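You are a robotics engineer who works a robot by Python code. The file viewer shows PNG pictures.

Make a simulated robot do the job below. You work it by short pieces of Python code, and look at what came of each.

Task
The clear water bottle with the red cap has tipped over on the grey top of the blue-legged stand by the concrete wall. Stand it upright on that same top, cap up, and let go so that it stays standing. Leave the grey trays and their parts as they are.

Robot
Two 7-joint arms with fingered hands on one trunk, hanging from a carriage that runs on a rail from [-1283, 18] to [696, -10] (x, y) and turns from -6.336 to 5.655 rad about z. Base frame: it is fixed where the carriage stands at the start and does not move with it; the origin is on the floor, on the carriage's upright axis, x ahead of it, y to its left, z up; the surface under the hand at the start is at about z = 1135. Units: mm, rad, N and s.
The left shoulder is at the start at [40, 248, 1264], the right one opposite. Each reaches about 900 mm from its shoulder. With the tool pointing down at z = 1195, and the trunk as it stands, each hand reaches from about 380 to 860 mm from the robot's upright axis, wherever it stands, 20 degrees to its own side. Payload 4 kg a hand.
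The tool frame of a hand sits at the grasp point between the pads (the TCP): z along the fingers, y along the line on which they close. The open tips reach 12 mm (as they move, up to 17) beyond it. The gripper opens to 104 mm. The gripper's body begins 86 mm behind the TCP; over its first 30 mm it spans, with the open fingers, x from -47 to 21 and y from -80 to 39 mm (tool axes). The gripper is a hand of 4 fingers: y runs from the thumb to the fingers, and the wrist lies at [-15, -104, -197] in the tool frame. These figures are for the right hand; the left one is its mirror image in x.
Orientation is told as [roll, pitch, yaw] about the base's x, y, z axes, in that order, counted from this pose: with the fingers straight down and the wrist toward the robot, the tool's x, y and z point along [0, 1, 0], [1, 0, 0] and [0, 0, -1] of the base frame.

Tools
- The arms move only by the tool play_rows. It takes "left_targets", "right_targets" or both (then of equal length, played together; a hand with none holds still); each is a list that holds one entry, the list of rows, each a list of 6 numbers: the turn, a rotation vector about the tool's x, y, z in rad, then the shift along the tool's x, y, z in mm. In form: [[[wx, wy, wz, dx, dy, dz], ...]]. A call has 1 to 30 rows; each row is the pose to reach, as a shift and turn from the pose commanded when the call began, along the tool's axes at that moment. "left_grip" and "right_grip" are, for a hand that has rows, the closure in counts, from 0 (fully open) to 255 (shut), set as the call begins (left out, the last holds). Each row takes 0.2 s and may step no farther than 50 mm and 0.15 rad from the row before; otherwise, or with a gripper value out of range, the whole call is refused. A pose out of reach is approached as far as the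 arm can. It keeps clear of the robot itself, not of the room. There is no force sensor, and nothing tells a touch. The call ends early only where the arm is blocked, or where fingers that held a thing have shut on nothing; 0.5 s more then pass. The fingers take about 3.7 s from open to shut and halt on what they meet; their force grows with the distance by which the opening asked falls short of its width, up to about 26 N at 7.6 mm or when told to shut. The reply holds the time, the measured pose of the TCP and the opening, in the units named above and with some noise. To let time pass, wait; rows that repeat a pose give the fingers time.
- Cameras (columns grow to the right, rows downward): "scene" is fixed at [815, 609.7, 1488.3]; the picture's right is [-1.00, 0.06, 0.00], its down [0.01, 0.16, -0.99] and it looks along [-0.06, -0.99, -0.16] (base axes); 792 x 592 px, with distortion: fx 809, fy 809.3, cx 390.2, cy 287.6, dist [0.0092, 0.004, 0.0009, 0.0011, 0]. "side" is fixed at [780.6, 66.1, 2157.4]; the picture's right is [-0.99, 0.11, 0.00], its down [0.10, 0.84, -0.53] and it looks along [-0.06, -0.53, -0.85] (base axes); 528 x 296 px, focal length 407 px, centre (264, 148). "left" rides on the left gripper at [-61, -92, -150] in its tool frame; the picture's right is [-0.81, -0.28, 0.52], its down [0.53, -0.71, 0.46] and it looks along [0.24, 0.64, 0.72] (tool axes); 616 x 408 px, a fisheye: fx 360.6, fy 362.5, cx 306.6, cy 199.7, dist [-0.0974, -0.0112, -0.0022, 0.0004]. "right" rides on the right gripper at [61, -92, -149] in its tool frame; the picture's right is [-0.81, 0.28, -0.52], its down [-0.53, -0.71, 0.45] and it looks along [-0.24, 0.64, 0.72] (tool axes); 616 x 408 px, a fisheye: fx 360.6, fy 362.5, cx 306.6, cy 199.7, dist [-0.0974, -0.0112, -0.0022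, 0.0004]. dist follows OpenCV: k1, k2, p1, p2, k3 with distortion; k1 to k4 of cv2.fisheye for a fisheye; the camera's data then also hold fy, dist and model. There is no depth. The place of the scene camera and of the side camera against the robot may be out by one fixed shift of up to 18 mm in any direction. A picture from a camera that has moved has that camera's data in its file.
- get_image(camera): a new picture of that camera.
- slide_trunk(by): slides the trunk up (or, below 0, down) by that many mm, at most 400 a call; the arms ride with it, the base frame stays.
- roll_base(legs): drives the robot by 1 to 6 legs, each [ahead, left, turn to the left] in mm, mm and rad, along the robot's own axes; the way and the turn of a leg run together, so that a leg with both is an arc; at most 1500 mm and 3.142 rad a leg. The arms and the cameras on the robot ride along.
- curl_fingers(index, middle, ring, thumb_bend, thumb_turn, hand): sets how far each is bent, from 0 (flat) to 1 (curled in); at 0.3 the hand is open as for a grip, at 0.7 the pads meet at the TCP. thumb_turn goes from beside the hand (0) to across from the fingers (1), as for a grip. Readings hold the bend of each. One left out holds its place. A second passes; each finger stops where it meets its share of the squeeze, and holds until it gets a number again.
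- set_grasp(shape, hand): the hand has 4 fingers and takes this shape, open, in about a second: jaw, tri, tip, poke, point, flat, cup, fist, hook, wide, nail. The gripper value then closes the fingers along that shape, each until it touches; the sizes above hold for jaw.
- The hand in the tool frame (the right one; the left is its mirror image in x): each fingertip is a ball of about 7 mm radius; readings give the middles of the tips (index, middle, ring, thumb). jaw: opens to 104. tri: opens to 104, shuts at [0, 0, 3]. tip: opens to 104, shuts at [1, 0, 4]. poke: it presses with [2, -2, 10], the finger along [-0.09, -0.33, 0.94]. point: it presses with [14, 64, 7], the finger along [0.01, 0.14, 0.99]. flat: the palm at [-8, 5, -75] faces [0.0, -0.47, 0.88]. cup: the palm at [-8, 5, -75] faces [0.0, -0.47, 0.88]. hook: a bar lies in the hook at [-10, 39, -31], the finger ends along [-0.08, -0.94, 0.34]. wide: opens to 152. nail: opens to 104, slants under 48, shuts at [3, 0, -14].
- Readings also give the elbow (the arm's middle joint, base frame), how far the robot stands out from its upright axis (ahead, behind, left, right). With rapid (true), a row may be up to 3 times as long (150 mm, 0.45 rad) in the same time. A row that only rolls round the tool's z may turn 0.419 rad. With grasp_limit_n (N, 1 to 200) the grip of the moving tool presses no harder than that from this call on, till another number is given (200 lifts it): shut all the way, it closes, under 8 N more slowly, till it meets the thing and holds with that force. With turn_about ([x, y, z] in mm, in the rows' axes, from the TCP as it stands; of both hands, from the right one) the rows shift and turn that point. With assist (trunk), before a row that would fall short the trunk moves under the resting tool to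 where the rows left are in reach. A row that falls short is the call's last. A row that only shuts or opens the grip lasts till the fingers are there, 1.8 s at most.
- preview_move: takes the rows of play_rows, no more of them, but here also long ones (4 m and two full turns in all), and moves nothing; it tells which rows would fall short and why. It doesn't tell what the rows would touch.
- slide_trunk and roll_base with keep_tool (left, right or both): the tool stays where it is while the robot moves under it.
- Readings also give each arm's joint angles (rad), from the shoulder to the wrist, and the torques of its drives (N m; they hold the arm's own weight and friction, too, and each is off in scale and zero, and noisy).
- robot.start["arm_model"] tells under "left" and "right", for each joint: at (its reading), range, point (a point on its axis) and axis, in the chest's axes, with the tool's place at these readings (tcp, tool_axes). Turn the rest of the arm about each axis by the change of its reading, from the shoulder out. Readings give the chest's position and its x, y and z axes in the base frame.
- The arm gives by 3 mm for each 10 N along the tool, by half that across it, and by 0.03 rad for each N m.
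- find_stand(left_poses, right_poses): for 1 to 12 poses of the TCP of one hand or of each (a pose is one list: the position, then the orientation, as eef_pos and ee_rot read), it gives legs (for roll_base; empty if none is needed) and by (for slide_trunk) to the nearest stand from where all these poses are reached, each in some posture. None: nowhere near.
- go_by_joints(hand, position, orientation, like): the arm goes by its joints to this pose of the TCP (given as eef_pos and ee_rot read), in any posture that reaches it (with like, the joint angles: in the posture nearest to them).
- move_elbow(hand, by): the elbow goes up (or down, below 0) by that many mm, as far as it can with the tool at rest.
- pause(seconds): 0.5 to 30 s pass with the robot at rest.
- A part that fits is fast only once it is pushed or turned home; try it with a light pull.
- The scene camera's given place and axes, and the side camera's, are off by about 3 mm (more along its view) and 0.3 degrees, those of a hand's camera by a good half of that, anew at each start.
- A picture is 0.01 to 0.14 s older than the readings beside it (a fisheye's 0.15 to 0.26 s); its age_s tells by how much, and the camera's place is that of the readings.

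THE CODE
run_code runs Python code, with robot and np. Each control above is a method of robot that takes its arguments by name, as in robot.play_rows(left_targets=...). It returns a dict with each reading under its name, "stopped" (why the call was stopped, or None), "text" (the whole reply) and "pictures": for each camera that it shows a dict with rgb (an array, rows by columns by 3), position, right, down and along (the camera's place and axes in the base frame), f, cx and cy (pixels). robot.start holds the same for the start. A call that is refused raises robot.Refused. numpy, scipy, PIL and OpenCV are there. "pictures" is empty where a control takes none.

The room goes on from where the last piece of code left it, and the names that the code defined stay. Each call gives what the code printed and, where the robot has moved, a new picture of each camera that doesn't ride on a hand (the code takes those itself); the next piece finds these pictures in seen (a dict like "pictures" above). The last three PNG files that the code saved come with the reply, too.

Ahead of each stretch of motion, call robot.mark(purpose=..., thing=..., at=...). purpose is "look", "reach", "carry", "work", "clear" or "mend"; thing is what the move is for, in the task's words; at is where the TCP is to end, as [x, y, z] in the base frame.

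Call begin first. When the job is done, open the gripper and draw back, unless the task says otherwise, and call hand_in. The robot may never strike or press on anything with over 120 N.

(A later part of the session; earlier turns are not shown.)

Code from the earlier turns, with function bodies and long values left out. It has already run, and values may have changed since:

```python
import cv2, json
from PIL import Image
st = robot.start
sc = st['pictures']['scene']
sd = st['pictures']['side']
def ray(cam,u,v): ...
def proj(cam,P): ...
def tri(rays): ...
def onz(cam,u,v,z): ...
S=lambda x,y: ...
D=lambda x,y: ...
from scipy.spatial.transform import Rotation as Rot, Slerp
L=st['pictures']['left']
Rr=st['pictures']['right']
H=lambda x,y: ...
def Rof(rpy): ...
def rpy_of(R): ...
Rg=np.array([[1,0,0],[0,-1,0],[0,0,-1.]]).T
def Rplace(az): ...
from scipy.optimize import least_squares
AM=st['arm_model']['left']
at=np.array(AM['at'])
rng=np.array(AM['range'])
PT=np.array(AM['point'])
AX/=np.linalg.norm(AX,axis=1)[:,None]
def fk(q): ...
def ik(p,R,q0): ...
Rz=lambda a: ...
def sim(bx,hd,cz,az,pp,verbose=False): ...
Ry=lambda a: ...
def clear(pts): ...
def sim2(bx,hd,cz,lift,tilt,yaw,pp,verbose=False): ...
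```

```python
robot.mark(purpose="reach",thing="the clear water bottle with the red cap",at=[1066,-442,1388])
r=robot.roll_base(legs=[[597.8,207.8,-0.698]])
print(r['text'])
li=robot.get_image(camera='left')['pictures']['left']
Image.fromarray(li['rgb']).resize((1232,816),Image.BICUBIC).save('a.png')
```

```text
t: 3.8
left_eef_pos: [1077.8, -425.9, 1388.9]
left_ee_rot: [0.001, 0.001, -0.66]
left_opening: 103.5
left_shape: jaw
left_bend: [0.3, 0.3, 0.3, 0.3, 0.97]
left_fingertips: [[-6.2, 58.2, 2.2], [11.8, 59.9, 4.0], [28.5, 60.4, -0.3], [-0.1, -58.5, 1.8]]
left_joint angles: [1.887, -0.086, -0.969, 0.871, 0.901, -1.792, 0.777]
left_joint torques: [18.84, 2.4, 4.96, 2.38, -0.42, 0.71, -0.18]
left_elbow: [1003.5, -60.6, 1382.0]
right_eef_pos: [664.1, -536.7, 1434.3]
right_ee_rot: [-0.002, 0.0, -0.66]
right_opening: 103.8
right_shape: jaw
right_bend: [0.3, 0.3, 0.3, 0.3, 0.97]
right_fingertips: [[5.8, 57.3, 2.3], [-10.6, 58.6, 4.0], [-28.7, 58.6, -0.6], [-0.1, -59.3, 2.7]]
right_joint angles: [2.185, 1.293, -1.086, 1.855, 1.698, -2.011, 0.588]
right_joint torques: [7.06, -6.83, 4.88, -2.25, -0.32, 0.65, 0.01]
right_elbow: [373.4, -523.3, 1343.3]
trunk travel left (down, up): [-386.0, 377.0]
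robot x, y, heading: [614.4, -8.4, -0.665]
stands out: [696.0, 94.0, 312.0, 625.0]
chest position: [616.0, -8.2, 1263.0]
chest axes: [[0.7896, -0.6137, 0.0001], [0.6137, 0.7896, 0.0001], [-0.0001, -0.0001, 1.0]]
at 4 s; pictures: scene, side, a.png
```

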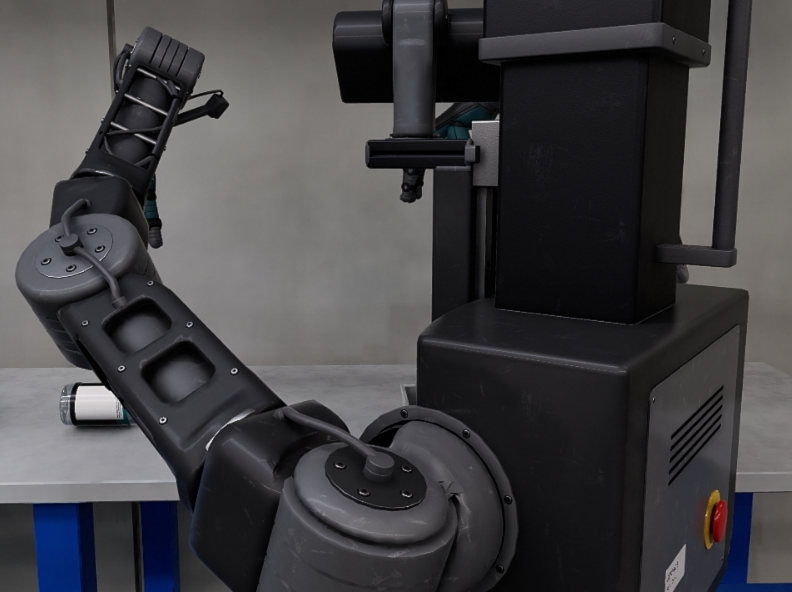

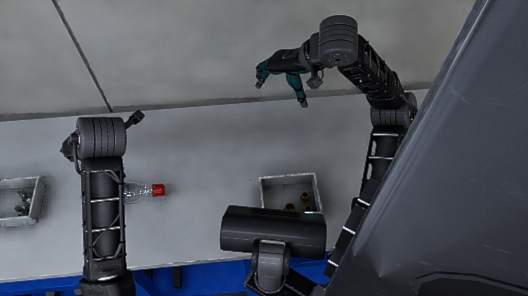

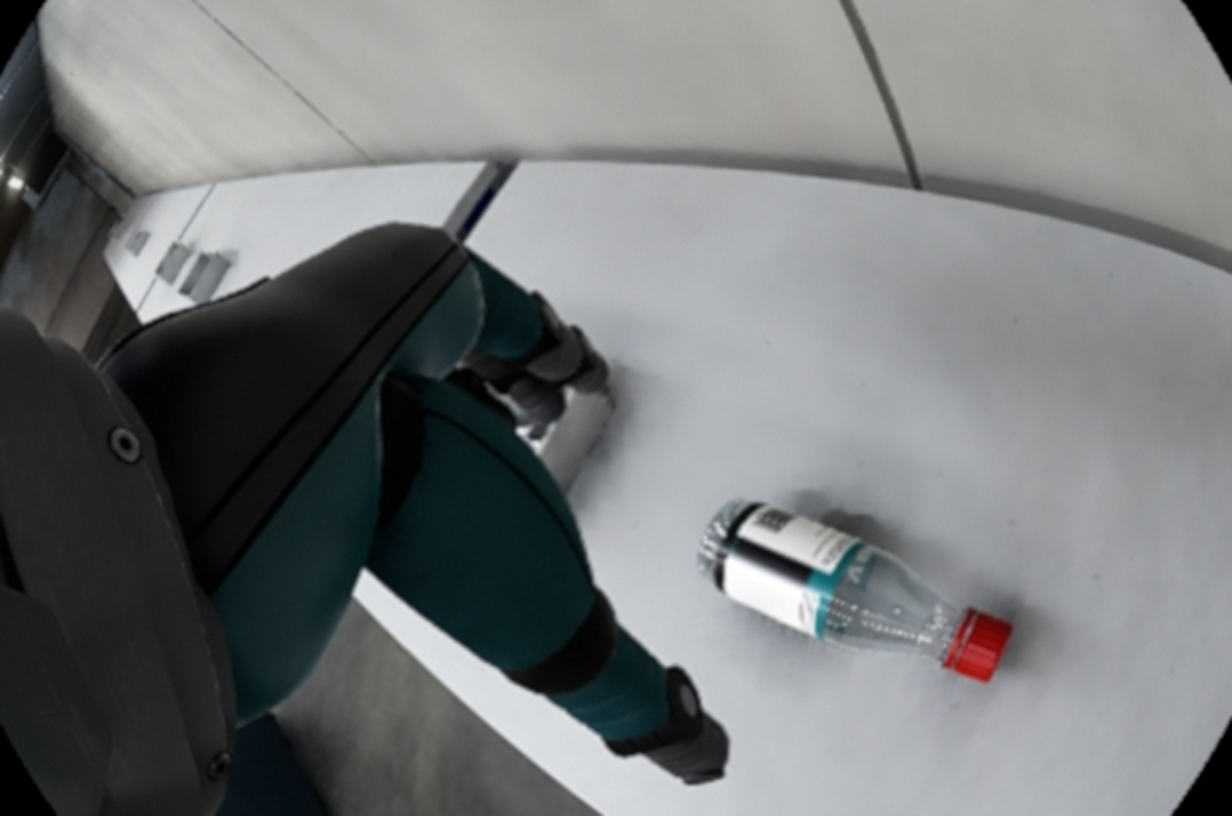

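```python
li=robot.get_image(camera='left')['pictures']['left']
ri=robot.get_image(camera='right')['pictures']['right']
def redc(cam,near,rad=30):
    a=cam['rgb'].astype(float);m=(a[...,0]>1.7*a[...,1])&(a[...,0]>1.7*a[...,2])&(a[...,0]>45)
    u,v=proj(cam,near)[0];yy,xx=np.mgrid[:m.shape[0],:m.shape[1]]
    m&=(xx-u)**2+(yy-v)**2<rad**2
    return (xx[m].mean(),yy[m].mean()) if m.sum()>10 else None
c0=[1005,-458,1165]
rs={}
for n,c in dict(L=L,R=Rr,li=li,ri=ri,sc=sc,sd=sd).items():
    p=redc(c,c0,35);print(n,p)
    if p: rs[n]=ray(c,*p)
print('hand',tri([rs[k] for k in rs if k not in('sc','sd')]))
print('fixed',tri([rs['sc'],rs['sd']]))
prof=[(0,22),(4,26.5),(12,28.5),(20,29),(95,29),(105,27.5),(125,22),(145,15.5),(160,14),(163,17),(192,16.5),(194,14)]
def overlay(cam,base,ax,box,k,prof=prof,extra=None):
    x0,y0,x1,y1=box
    im=cv2.resize(cam['rgb'][y0:y1,x0:x1],None,fx=k,fy=k,interpolation=cv2.INTER_CUBIC)
    ax=np.array(ax,float);ax/=np.linalg.norm(ax);e1=np.cross(ax,[0.1,1,0.2]);e1/=np.linalg.norm(e1);e2=np.cross(ax,e1)
    t=np.linspace(0,2*np.pi,48)
    for h,rr in prof:
        P=np.array(base)+h*ax+rr*(np.outer(np.cos(t),e1)+np.outer(np.sin(t),e2))
        uv=((proj(cam,P)-[x0,y0]+.5)*k).astype(np.int32)
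        cv2.polylines(im,[uv],True,(255,255,0),1,cv2.LINE_AA)
    if extra is not None:
        for u,v in (proj(cam,extra)-[x0,y0]+.5)*k: cv2.circle(im,(int(u),int(v)),4,(255,0,255),-1)
    return Image.fromarray(im)
overlay(sc,[1190,-459,1162],[-1,0.01,0],(40,360,230,450),6).save('a.png')
overlay(li,[1182,-461,1166],[-1,0.01,0],(335,230,525,360),6).save('b.png')
Image.fromarray(ri['rgb']).resize((1232,816),Image.BICUBIC).save('c.png')
```

```text
L (np.float64(493.1908713692946), np.float64(8.120331950207468))
R (np.float64(345.57714285714286), np.float64(87.96))
li (np.float64(489.1233766233766), np.float64(322.7181818181818))
ri (np.float64(110.33962264150944), np.float64(104.77122641509433))
sc (np.float64(195.11992945326278), np.float64(401.48148148148147))
sd (np.float64(157.93233082706766), np.float64(189.70676691729324))
hand (array([1004.548, -460.03 , 1164.172]), [np.float64(0.7846364735048749), np.float64(2.0758812871910317), np.float64(0.6711179130220771), np.float64(2.0030965503924776)])
fixed (array([1011.415, -456.414, 1162.833]), [np.float64(0.33410157796339823), np.float64(0.3341015779634798)])
at 4 s; pictures: a.png, b.png, c.png
```

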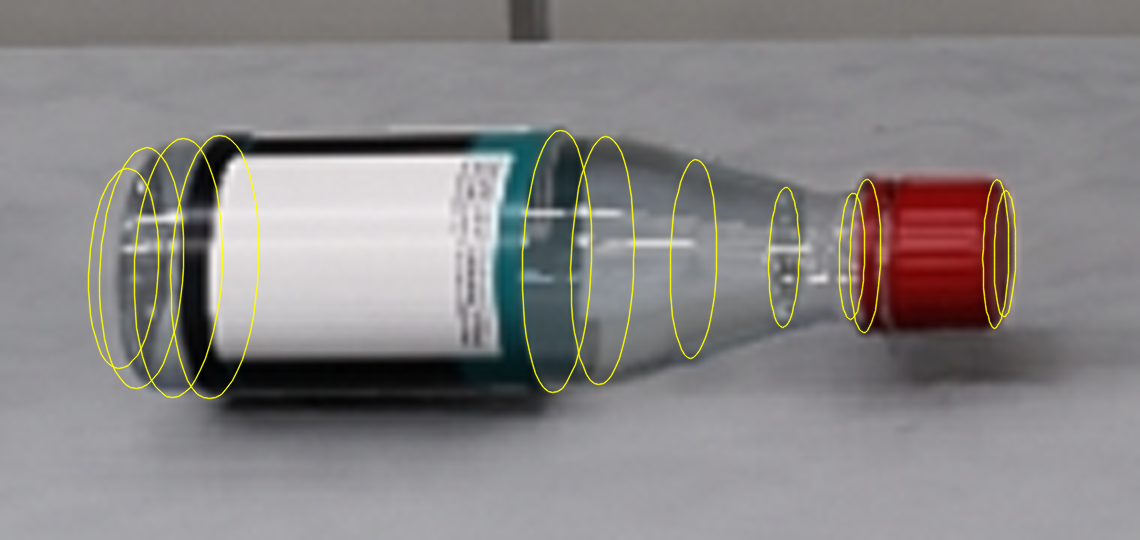

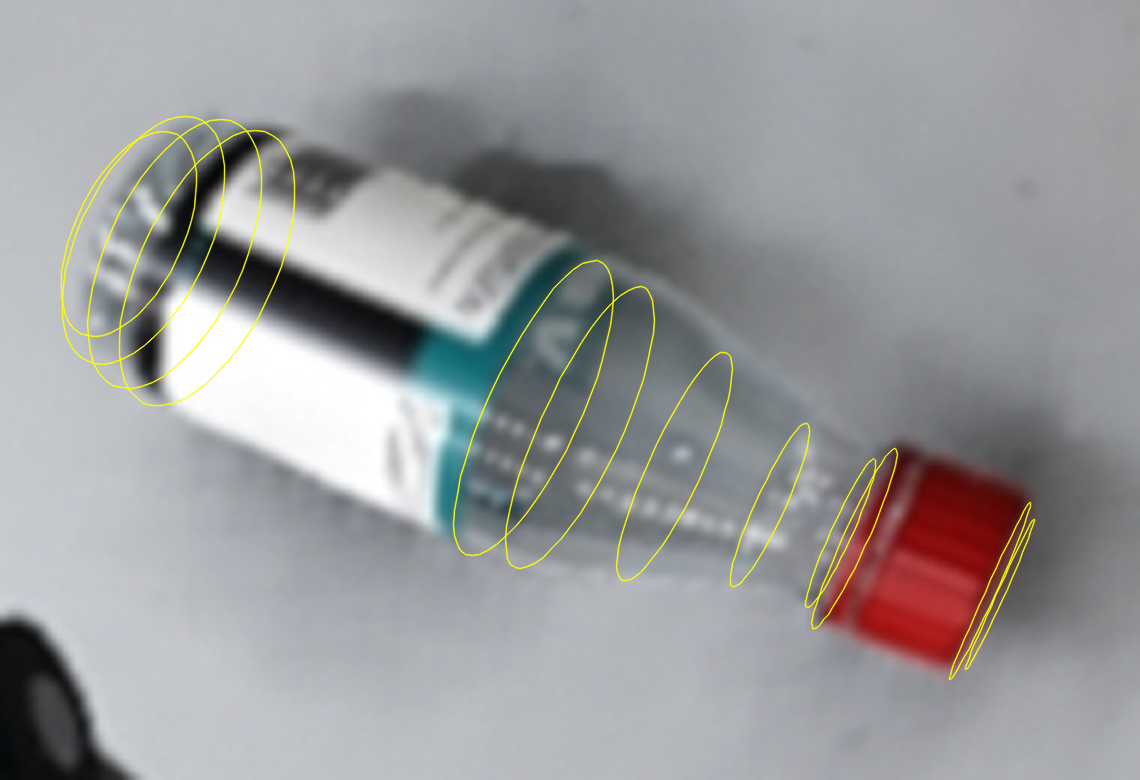

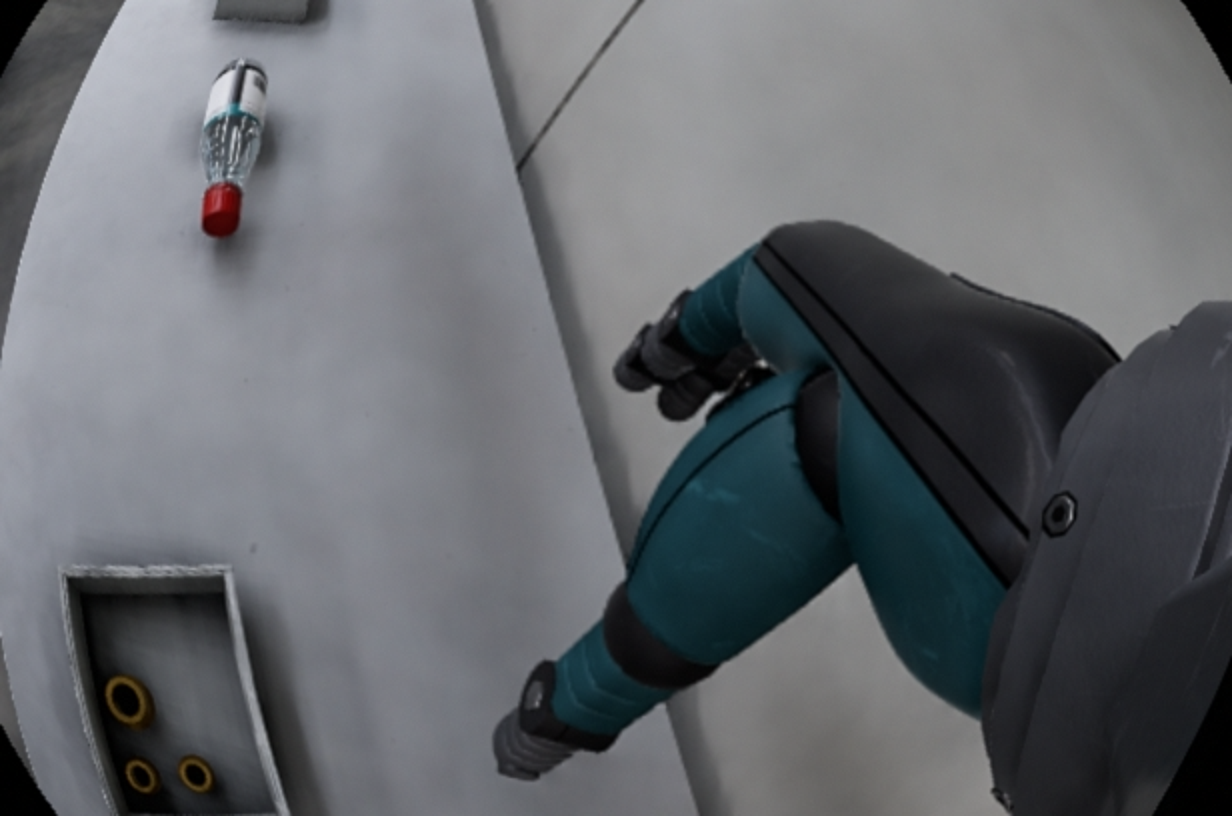

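```python
prof=[(0,22),(3,26),(10,29),(88,29),(98,27.5),(118,23),(138,16),(153,14),(156,17),(185,16.5),(187,14)]
def rows_from(p0,R_0,poses):
    return [[float(x) for x in np.r_[Rot.from_matrix(R_0.T@R).as_rotvec(),R_0.T@(p-p0)]] for p,R in poses]
def steps(p0,R_0,poses):
    a=[(p0,R_0)]+poses
    return max(np.linalg.norm(b[0]-c[0]) for b,c in zip(a,a[1:])),max(Rot.from_matrix(b[1].T@c[1]).magnitude() for b,c in zip(a,a[1:]))
ss=lambda s:(lambda s:s*s*(3-2*s))(min(1,max(0,s)))
def bez(P,s):
    P=[np.array(p,float) for p in P]
    while len(P)>1: P=[a+(b-a)*s for a,b in zip(P,P[1:])]
    return P[0]
pc=np.array(r['left_eef_pos']);Rc=Rof(r['left_ee_rot'])
RG=Rz(-0.01)@Ry(-np.radians(20))@Rg;G=np.array([1100,-461,1162.])
sl=Slerp([0,1],Rot.from_matrix([Rc,RG]));N=15
poses=[(bez([pc,G-RG[:,2]*150,G-RG[:,2]*75,G],ss(i/N)),sl(ss(i/11)).as_matrix()) for i in range(1,N+1)]
print(steps(pc,Rc,poses))
rows=rows_from(pc,Rc,poses)
pv=robot.preview_move(left_targets=[rows]);print(pv)
```

```text
(np.float64(22.74524307888717), 0.1332846680407952)
{'stopped': None, 'text': 'every row is in reach\nleft fingertips at the last pose, as now bent (base frame): [[1095.0, -518.0, 1157.0], [1111.0, -519.0, 1162.0], [1126.0, -520.0, 1172.0], [1101.0, -401.0, 1160.0]]', 'every row is in reach': '', 'left fingertips at the last pose, as now bent (base frame)': [[1095.0, -518.0, 1157.0], [1111.0, -519.0, 1162.0], [1126.0, -520.0, 1172.0], [1101.0, -401.0, 1160.0]], 'pictures': {}}
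at 4 s; pictures: scene, side
```

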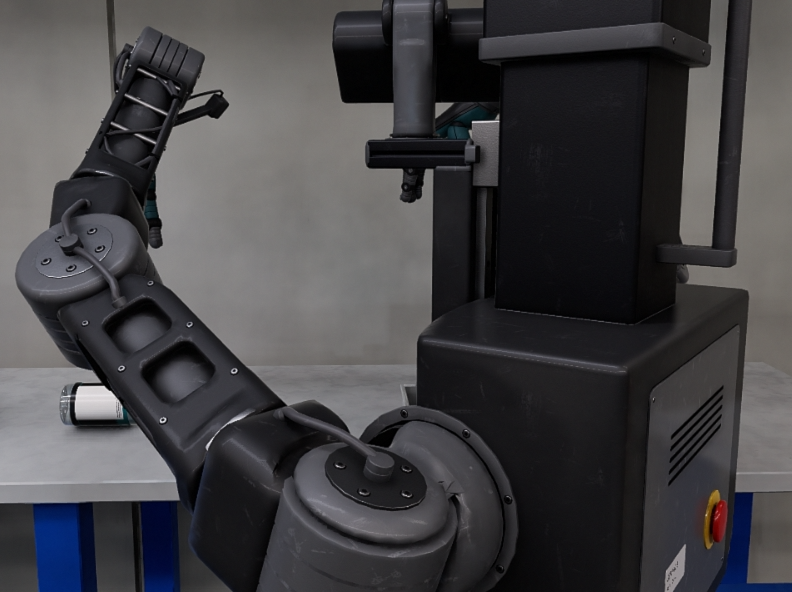

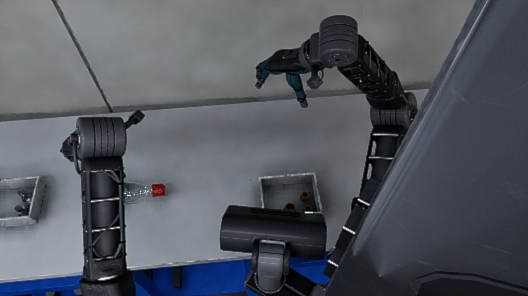

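```python
robot.mark(purpose="reach",thing="the clear water bottle with the red cap",at=G.tolist())
r=robot.play_rows(left_targets=[rows]);print(r['text'])
pc,Rc=poses[-1]
l2=robot.get_image(camera='left')['pictures']['left']
def tips(r): return np.array(r['left_eef_pos'])+np.array(r['left_fingertips'])@Rof(r['left_ee_rot']).T
overlay(l2,[1176,-462,1164.5],[-1,0.01,0],(0,0,616,408),2,prof,tips(r)).save('a.png')
```

```text
t: 7.0
left_eef_pos: [1101.0, -458.7, 1160.7]
left_ee_rot: [0.348, -0.004, -1.579]
left_opening: 103.5
left_shape: jaw
left_bend: [0.3, 0.3, 0.3, 0.3, 0.97]
left_fingertips: [[-6.2, 58.2, 2.2], [11.8, 59.9, 4.0], [28.5, 60.4, -0.3], [-0.1, -58.5, 1.8]]
left_joint angles: [1.506, 0.169, -1.232, 1.281, 1.016, -1.253, 0.047]
left_joint torques: [20.06, -0.79, 7.95, 2.94, -0.38, 0.88, -0.11]
left_elbow: [1073.8, -15.2, 1252.2]
right_eef_pos: [664.3, -536.8, 1434.3]
right_ee_rot: [-0.002, 0.0, -0.66]
right_opening: 103.8
right_shape: jaw
right_bend: [0.3, 0.3, 0.3, 0.3, 0.97]
right_fingertips: [[5.8, 57.3, 2.3], [-10.6, 58.6, 4.0], [-28.7, 58.6, -0.6], [-0.1, -59.3, 2.7]]
right_joint angles: [2.185, 1.293, -1.086, 1.857, 1.698, -2.011, 0.588]
right_joint torques: [7.18, -7.16, 4.98, -2.38, -0.32, 0.62, 0.02]
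right_elbow: [378.5, -521.3, 1342.0]
left joints allow a turn about the tool's z of: [1.047, -1.92]
trunk travel left (down, up): [-386.0, 377.0]
robot x, y, heading: [614.8, -8.4, -0.665]
stands out: [725.0, 94.0, 352.0, 626.0]
chest position: [616.2, -8.3, 1263.0]
chest axes: [[0.7895, -0.6138, 0.0], [0.6138, 0.7895, 0.0], [0.0, 0.0, 1.0]]
at 7 s; pictures: scene, side, a.png
```

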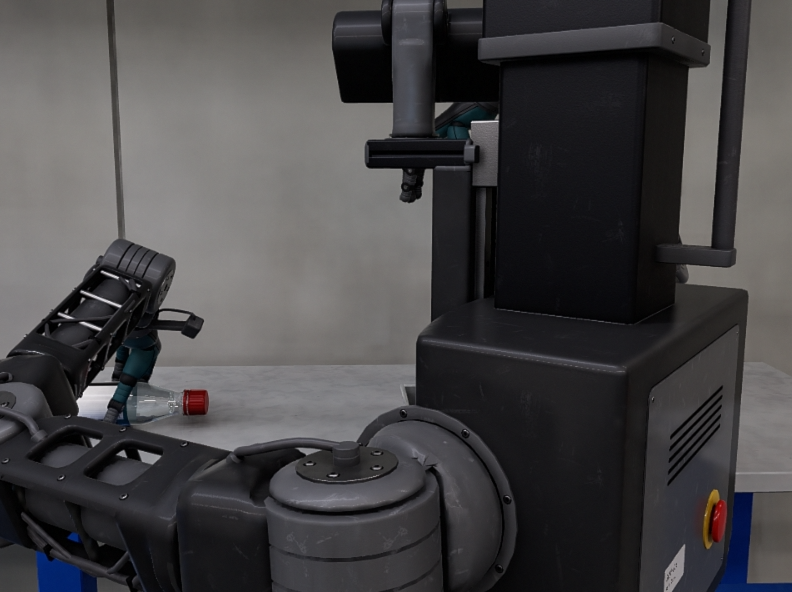

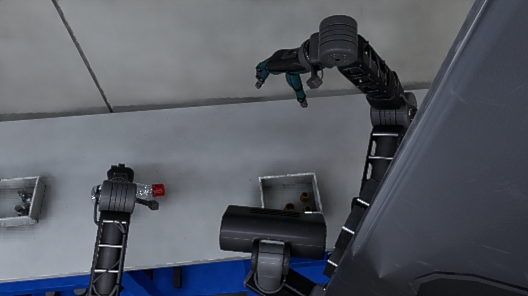

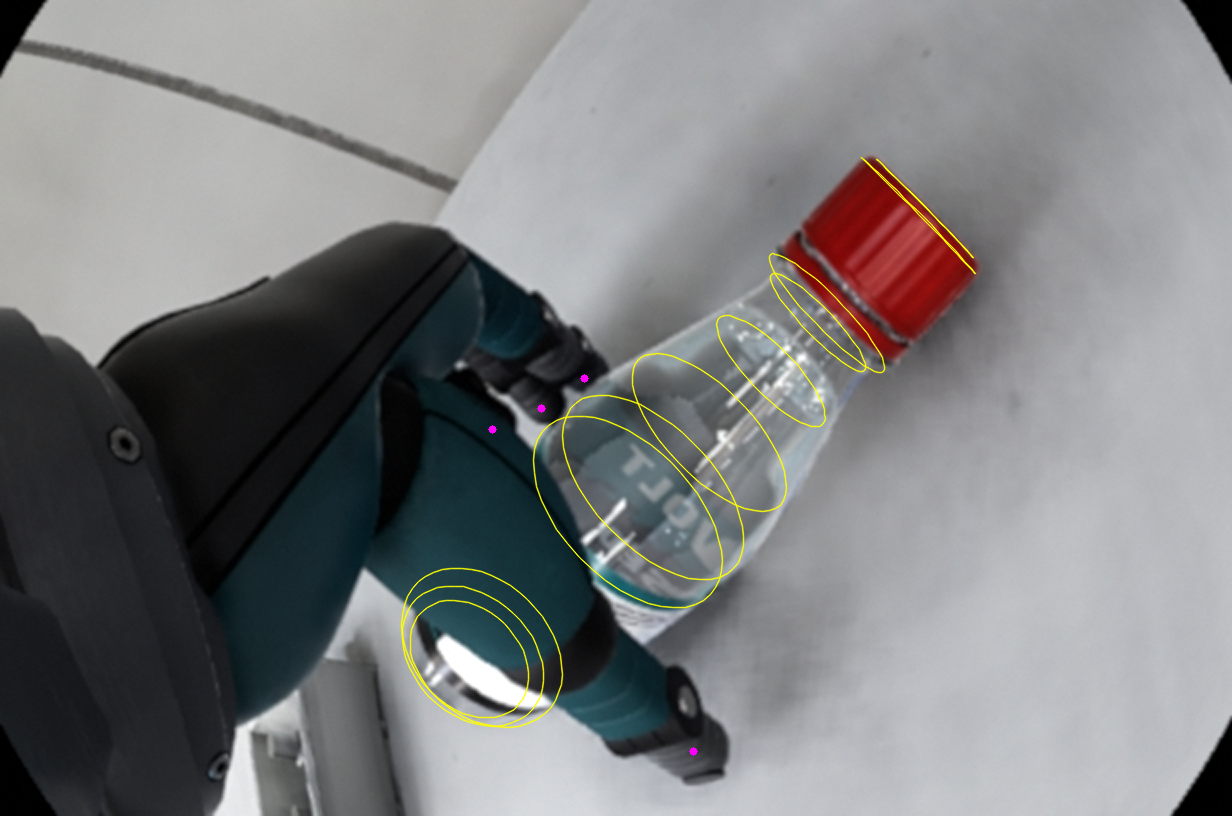

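```python
robot.mark(purpose="reach",thing="the clear water bottle with the red cap",at=[1101,-460.5,1161])
r=robot.play_rows(left_targets=[[[0,0,0,0,1.5,0]]],left_grip=255,grasp_limit_n=20)
def show(r):
    for k in ('t','stopped','left_eef_pos','left_ee_rot','left_opening','left_bend','left_fingertips','left_joint angles','left_joint torques','left_elbow','chest position'): print(k,r.get(k))
show(r)
l3=robot.get_image(camera='left')['pictures']['left']
overlay(l3,[1176,-462,1164.5],[-1,0.01,0],(0,0,616,408),2,prof,tips(r)).save('a.png')
print(tips(r))
```

```text
t 7.7
stopped None
left_eef_pos [1099.4, -458.9, 1162.1]
left_ee_rot [0.348, -0.004, -1.579]
left_opening 87.3
left_bend [0.38, 0.36, 0.36, 0.37, 0.98]
left_fingertips [[-6.5, 49.9, 4.3], [11.7, 51.7, 3.8], [27.2, 51.7, -0.4], [-0.3, -50.9, 2.8]]
left_joint angles [1.511, 0.166, -1.23, 1.274, 1.018, -1.255, 0.045]
left_joint torques [19.97, -0.8, 8.23, 2.51, -0.33, 0.8, -0.16]
left_elbow [1070.4, -14.6, 1255.1]
chest position [616.2, -8.2, 1263.0]
[[1094.347 -508.785 1156.041]
 [1111.27  -510.697 1162.724]
 [1124.408 -510.768 1171.958]
 [1100.49  -408.019 1159.162]]
at 8 s; pictures: scene, side, a.png
```

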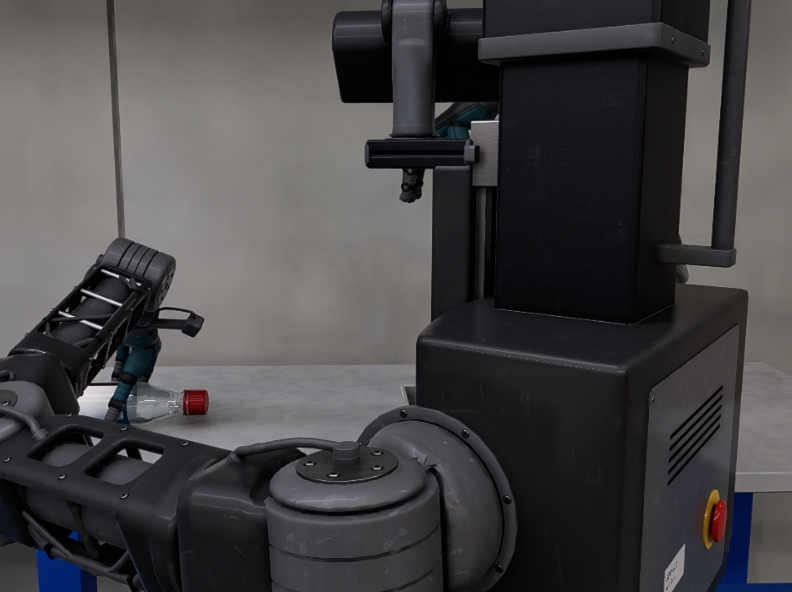

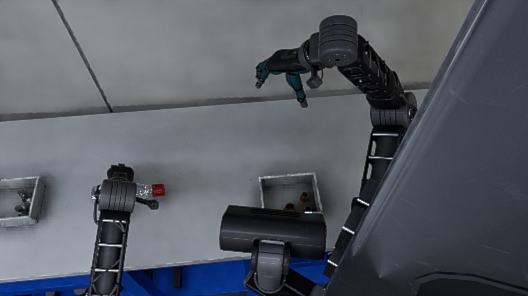

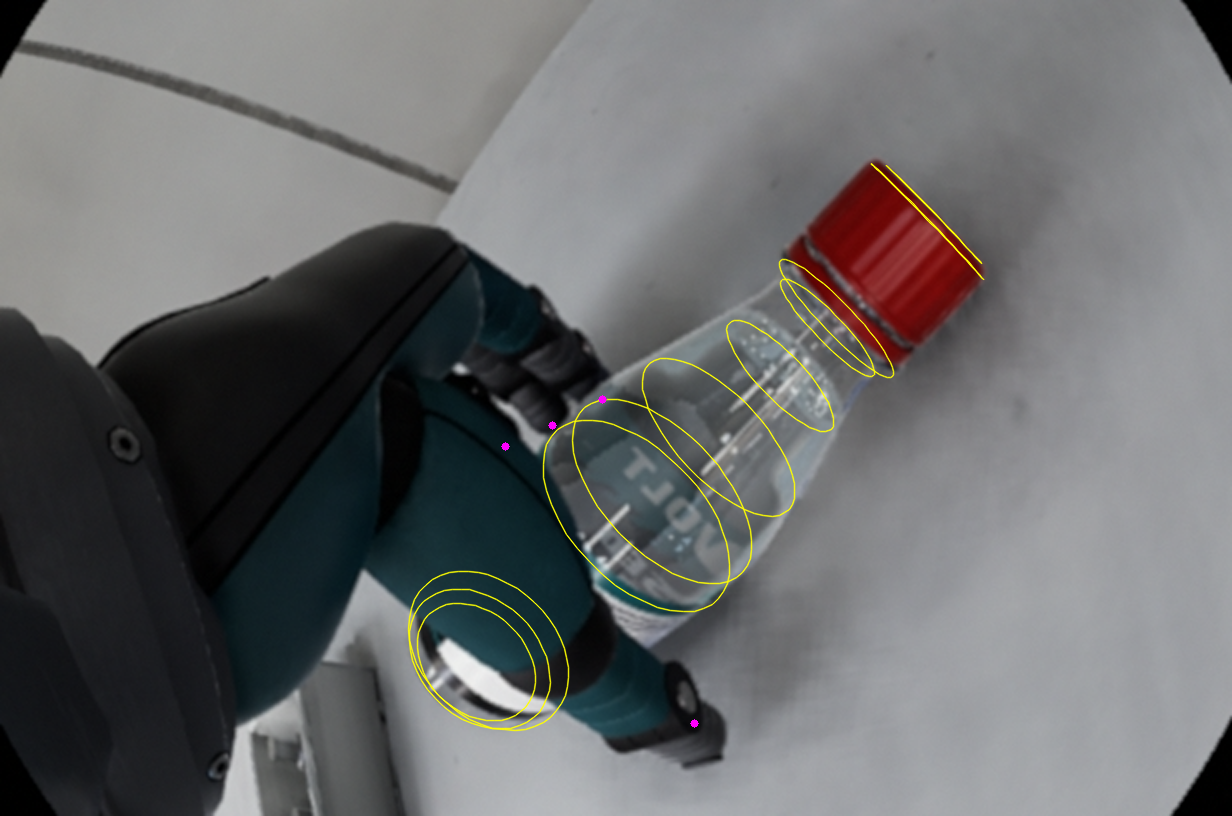

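```python
g=robot.get_image(camera='left');print(g['text'][:600])
r=robot.play_rows(left_targets=[[[0,0,0,0,0,0]]],left_grip=255)
show(r)
l3=robot.get_image(camera='left')['pictures']['left']
overlay(l3,[1176,-462,1164.5],[-1,0.01,0],(0,0,616,408),2,prof,tips(r)).save('a.png')
print(tips(r))
```

```text
taken
t 9.5
stopped None
left_eef_pos [1099.3, -458.7, 1161.8]
left_ee_rot [0.348, -0.004, -1.579]
left_opening 48.0
left_bend [0.52, 0.52, 0.52, 0.54, 1.0]
left_fingertips [[-5.9, 31.3, 4.1], [11.1, 31.9, 2.9], [28.1, 31.3, -0.1], [-1.5, -33.2, 3.2]]
left_joint angles [1.51, 0.166, -1.232, 1.276, 1.018, -1.255, 0.045]
left_joint torques [20.22, -0.44, 8.18, 2.71, -0.32, 0.91, -0.13]
left_elbow [1070.4, -14.6, 1255.1]
chest position [616.2, -8.2, 1263.0]
[[1094.895 -489.988 1156.059]
 [1110.462 -490.688 1162.987]
 [1125.424 -490.176 1171.602]
 [1099.253 -425.513 1158.148]]
at 9 s; pictures: scene, side, a.png
```

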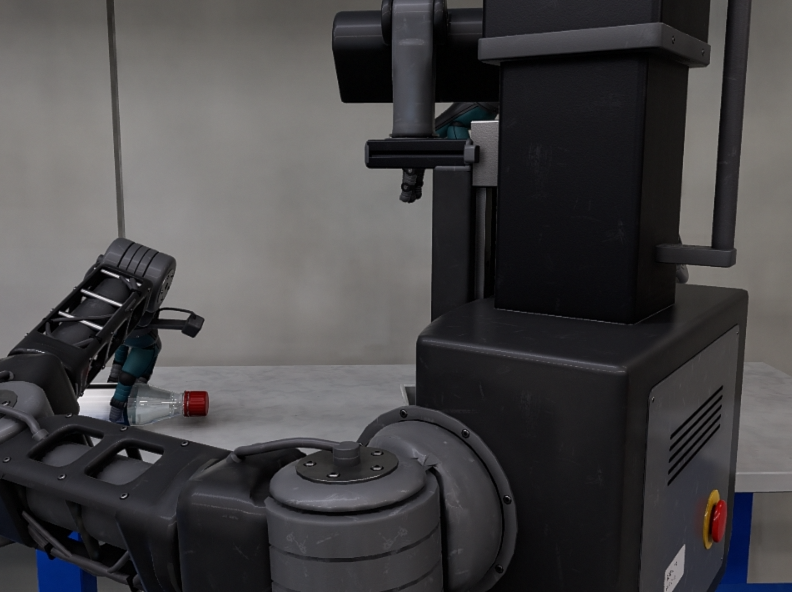

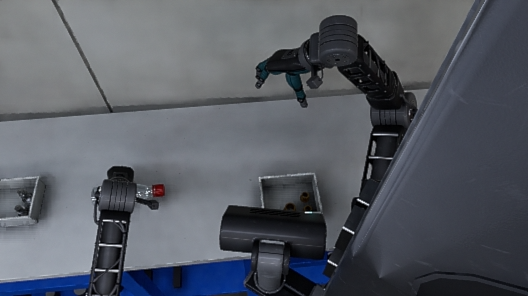

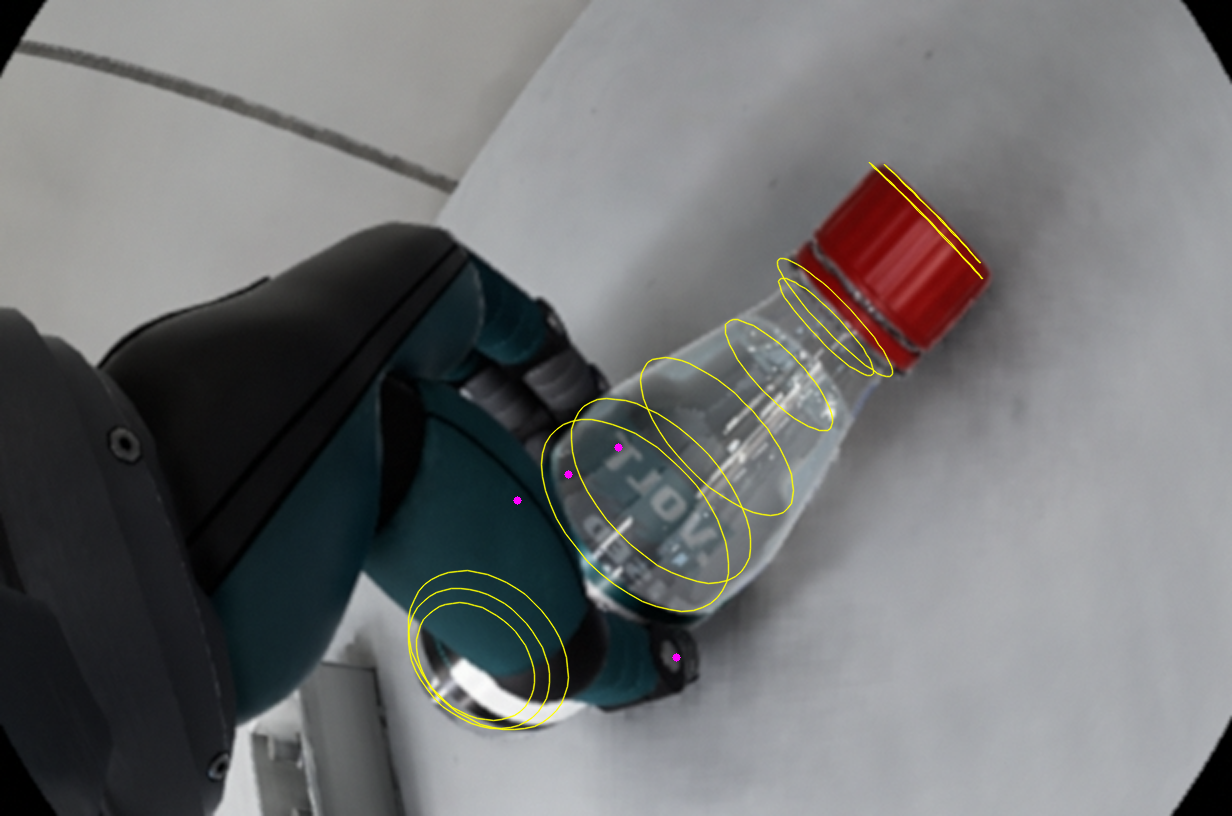

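```python
pc=np.array(r['left_eef_pos']);Rc=Rof(r['left_ee_rot'])
ax0=np.array([-1,0.0,0]);base0=np.array([1176,-458.8,1164.3])
ax_t=Rc.T@ax0;base_t=Rc.T@(base0-pc);print(ax_t,base_t)
RP=Rz(np.radians(45))@Ry(np.pi/2)@Rc
PP=np.array([1085,-450,1243.])
sl=Slerp([0,1],Rot.from_matrix([Rc,RP]));N=21
poses=[]
for i in range(1,N+1):
    p=pc+(PP-pc)*ss((i-2)/(N-2));p[2]=pc[2]+(PP[2]-pc[2])*ss(i/13)
    poses.append((p,sl(ss((i-2)/(N-2))).as_matrix()))
print(steps(pc,Rc,poses))
print([round((p+R@base_t)[2]-29*np.sqrt(max(0,1-(R@ax_t)[2]**2))-1135.5) for p,R in poses])
rows=rows_from(pc,Rc,poses)
print(robot.preview_move(left_targets=[rows])['text'])
print(proj(ri,[[1085,-450,1165],[1085,-450,1353],[1085,-450,1322]]))
```

```text
[-0.94   0.008 -0.341] [72.954 -0.519 23.803]
(np.float64(9.399309647115569), 0.1354883205926514)
[1, 5, 10, 15, 19, 23, 26, 29, 31, 32, 32, 31, 29, 27, 26, 26, 27, 28, 30, 30, 31]
every row is in reach
left fingertips at the last pose, as now bent (base frame): [[1103.0, -479.0, 1248.0], [1108.0, -474.0, 1232.0], [1114.0, -468.0, 1217.0], [1060.0, -432.0, 1243.0]]
[[108.426  68.691]
 [135.318 -23.773]
 [129.106  -6.883]]
at 9 s; pictures: scene, side
```

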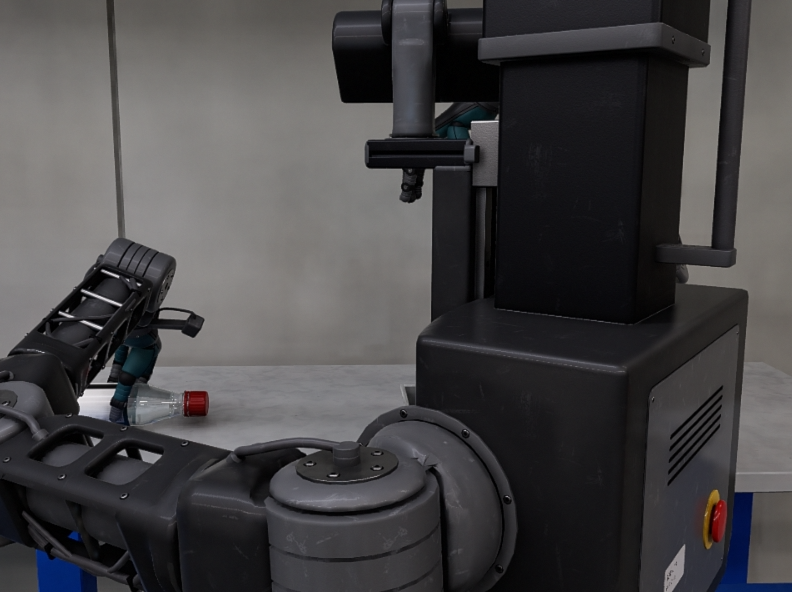

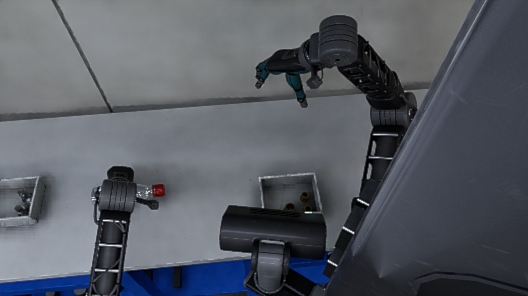

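```python
robot.mark(purpose="carry",thing="the clear water bottle with the red cap",at=PP.tolist())
r=robot.play_rows(left_targets=[rows]);show(r)
def pics():
    return {c:robot.get_image(camera=c)['pictures'][c] for c in ('left','right','scene','side')}
P4=pics()
pc=np.array(r['left_eef_pos']);Rc=Rof(r['left_ee_rot'])
b=pc+Rc@base_t;a=Rc@ax_t;print(b,a)
SH=np.array([7,3.5,-2.])
overlay(P4['left'],b,a,(0,0,616,408),2,prof,tips(r)).save('a.png')
overlay(P4['scene'],b+SH,a,(40,240,240,450),5,prof,tips(r)+SH).save('b.png')
overlay(P4['right'],b,a,(50,0,200,110),8,prof,tips(r)).save('c.png')
```

```text
t 14.2
stopped None
left_eef_pos [1085.9, -452.4, 1243.3]
left_ee_rot [-1.217, -0.009, -0.787]
left_opening 45.5
left_bend [0.52, 0.52, 0.52, 0.55, 1.0]
left_fingertips [[-5.0, 29.7, 3.7], [11.0, 31.4, 5.3], [27.9, 30.4, 0.0], [0.5, -32.6, 2.9]]
left_joint angles [1.059, 0.342, -0.723, 1.506, 1.269, -0.848, 1.065]
left_joint torques [21.51, -1.36, 7.9, 5.65, 0.47, 1.62, -0.19]
left_elbow [1079.6, 59.8, 1131.8]
chest position [616.1, -8.2, 1262.9]
[1088.108 -450.441 1166.616] [-0.005 -0.004  1.   ]
at 14 s; pictures: scene, side, a.png, b.png, c.png
```

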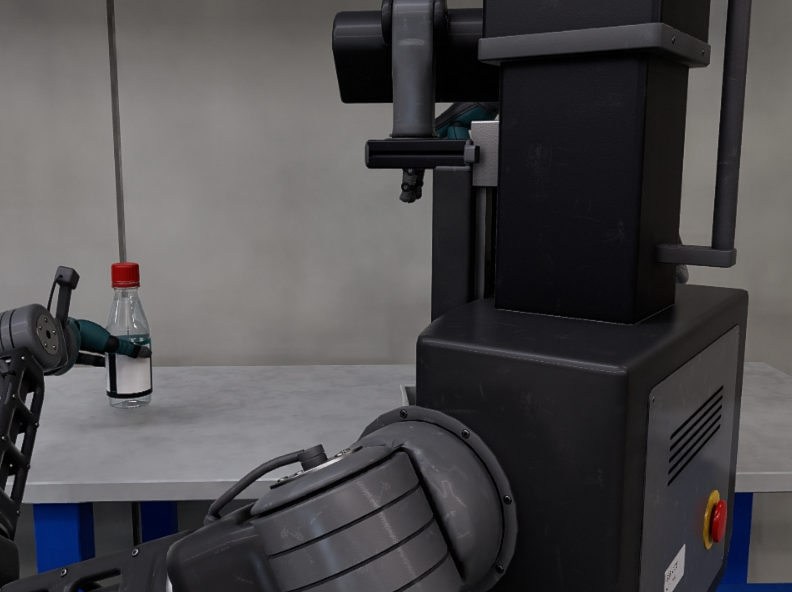

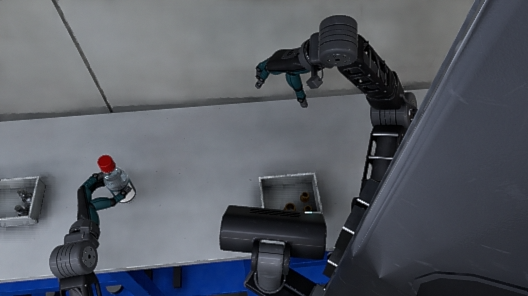

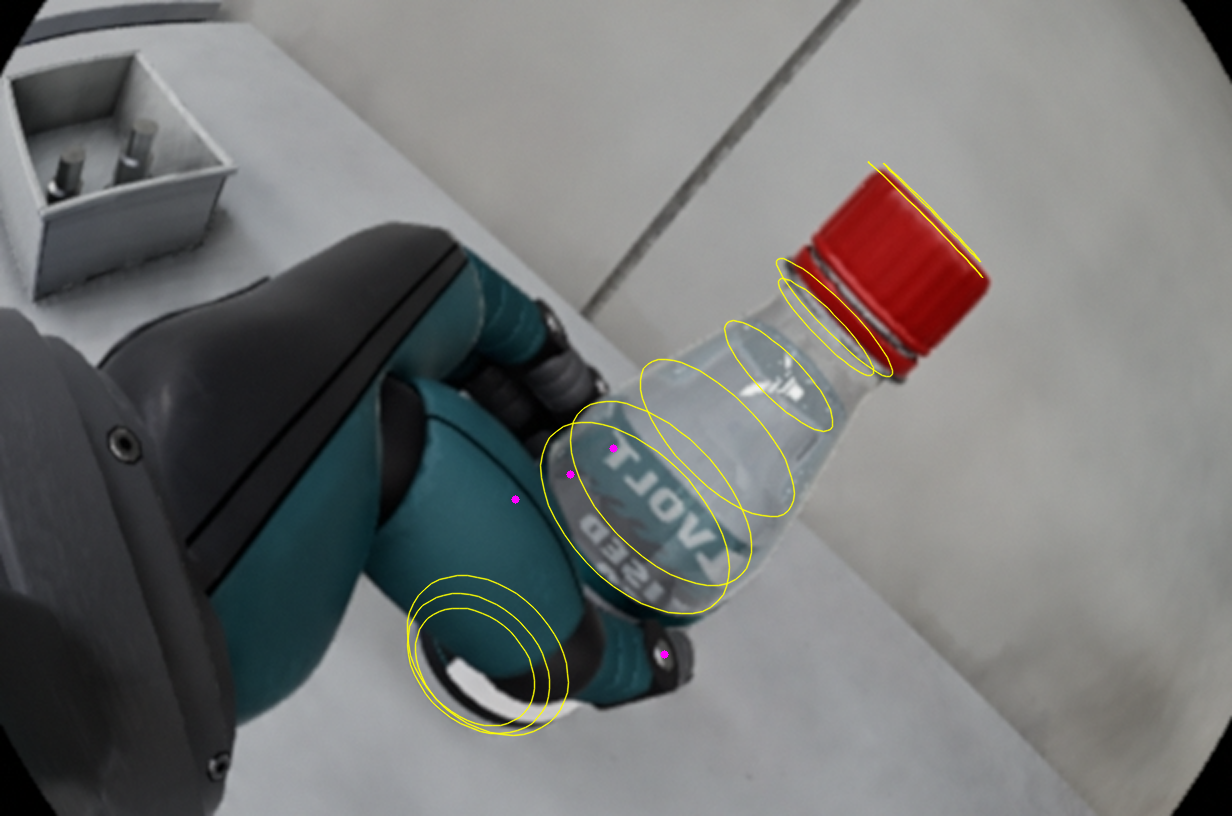

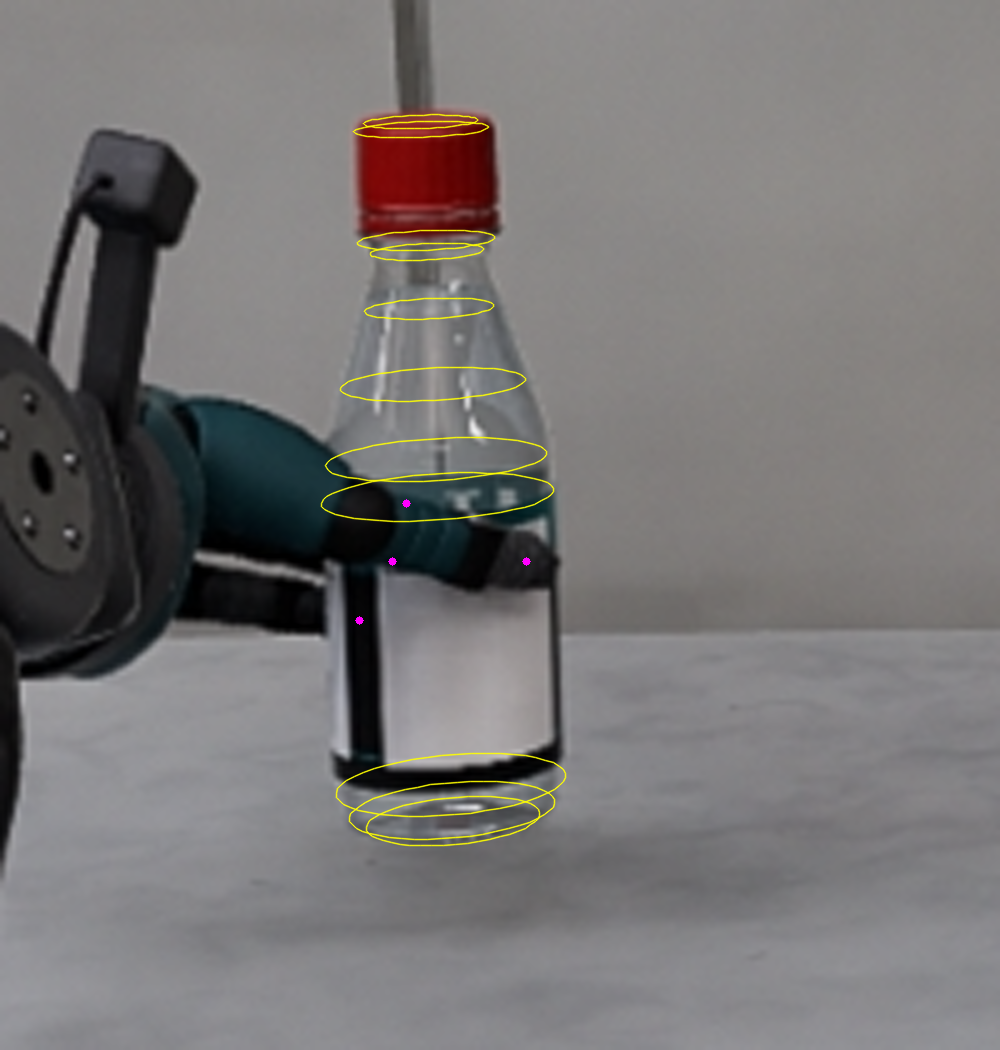

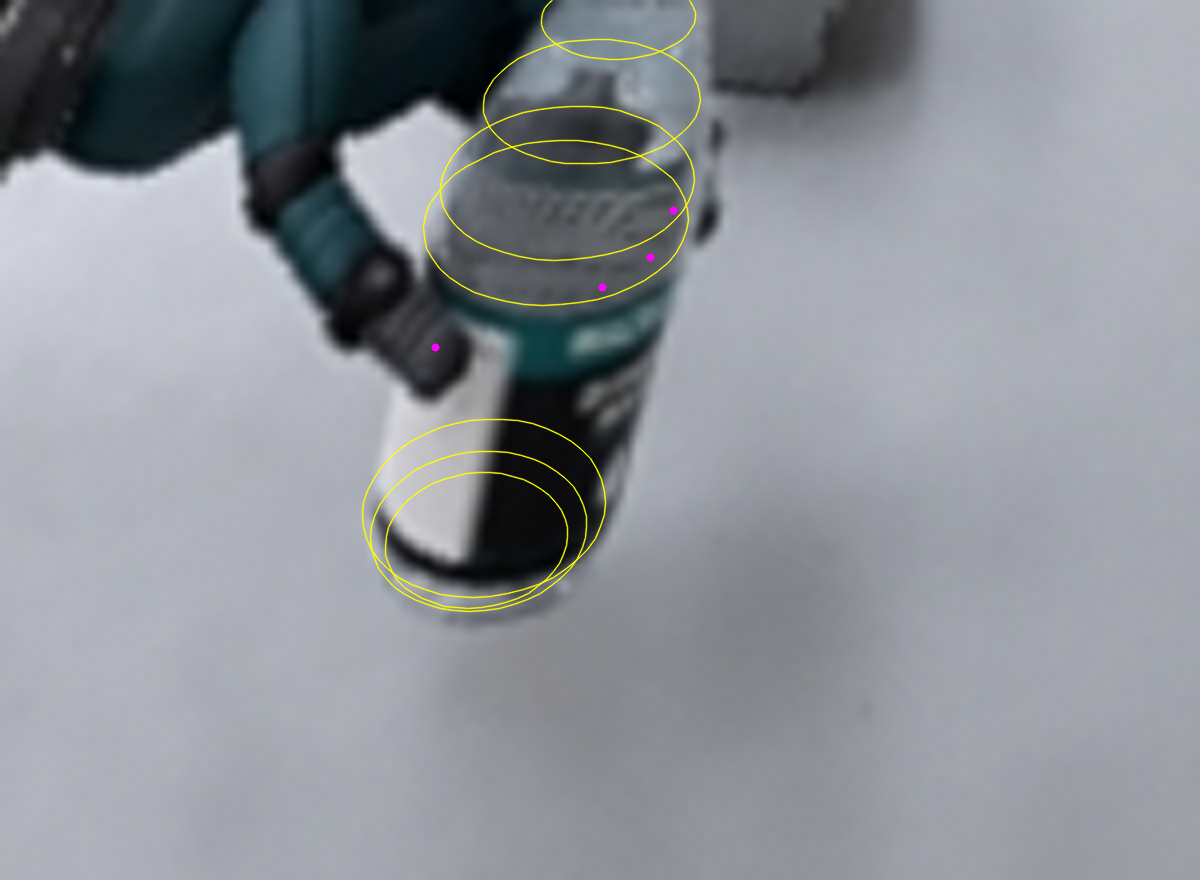

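```python
a_meas=np.array([-0.014,-0.003,1.]);a_meas/=np.linalg.norm(a_meas)
w=np.cross(a_meas,[0,0,1.])
dz=[4,11,18,24,28,30.5,32]
poses=[(pc-[0,0,d],Rot.from_rotvec(w*min(1,(i+1)/4)).as_matrix()@Rc) for i,d in enumerate(dz)]
rows=rows_from(pc,Rc,poses)
robot.mark(purpose="carry",thing="the clear water bottle with the red cap",at=poses[-1][0].tolist())
r=robot.play_rows(left_targets=[rows]);show(r)
P5=pics()
pc=np.array(r['left_eef_pos']);Rc=Rof(r['left_ee_rot'])
b=pc+Rc@base_t;a=Rc@ax_t;print(b,a)
for P,z in ((P4,1338),(P5,1307)):
    c=[1090,-450,z]
    print(tri([ray(P[k],*redc(P[k],c,35)) for k in('scene','side')]),redc(P['left'],c,90))
a=[0,0,1]
overlay(P5['left'],b,a,(0,0,616,408),2,prof,tips(r)).save('a.png')
Image.fromarray(P5['scene']['rgb'][260:470,40:240]).resize((1000,1050),Image.BICUBIC).save('b.png')
Image.fromarray(P5['right']['rgb'][0:120,50:200]).resize((1200,960),Image.BICUBIC).save('c.png')
```

```text
t 16.1
stopped None
left_eef_pos [1086.5, -454.5, 1211.3]
left_ee_rot [-1.237, -0.001, -0.785]
left_opening 44.9
left_bend [0.52, 0.51, 0.52, 0.55, 1.0]
left_fingertips [[-5.2, 31.4, 3.6], [11.0, 31.4, 5.3], [27.9, 30.4, 0.0], [0.6, -33.1, 2.4]]
left_joint angles [0.995, 0.344, -0.724, 1.506, 1.272, -0.801, 1.028]
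left_joint torques [20.37, -0.64, 7.88, 6.9, 0.39, 1.75, -0.12]
left_elbow [1072.5, 64.7, 1110.5]
chest position [616.0, -8.1, 1262.9]
[1087.185 -453.188 1134.573] [0.015 0.005 1.   ]
(array([1092.774, -446.227, 1337.67 ]), [np.float64(0.42795051706000187), np.float64(0.4279505170597598)]) (np.float64(445.630289532294), np.float64(135.6384558277654))
(array([1095.48 , -445.99 , 1306.975]), [np.float64(0.5649400273162152), np.float64(0.5649400273159971)]) (np.float64(442.7002196193265), np.float64(132.07357247437776))
at 16 s; pictures: scene, side, a.png, b.png, c.png
```

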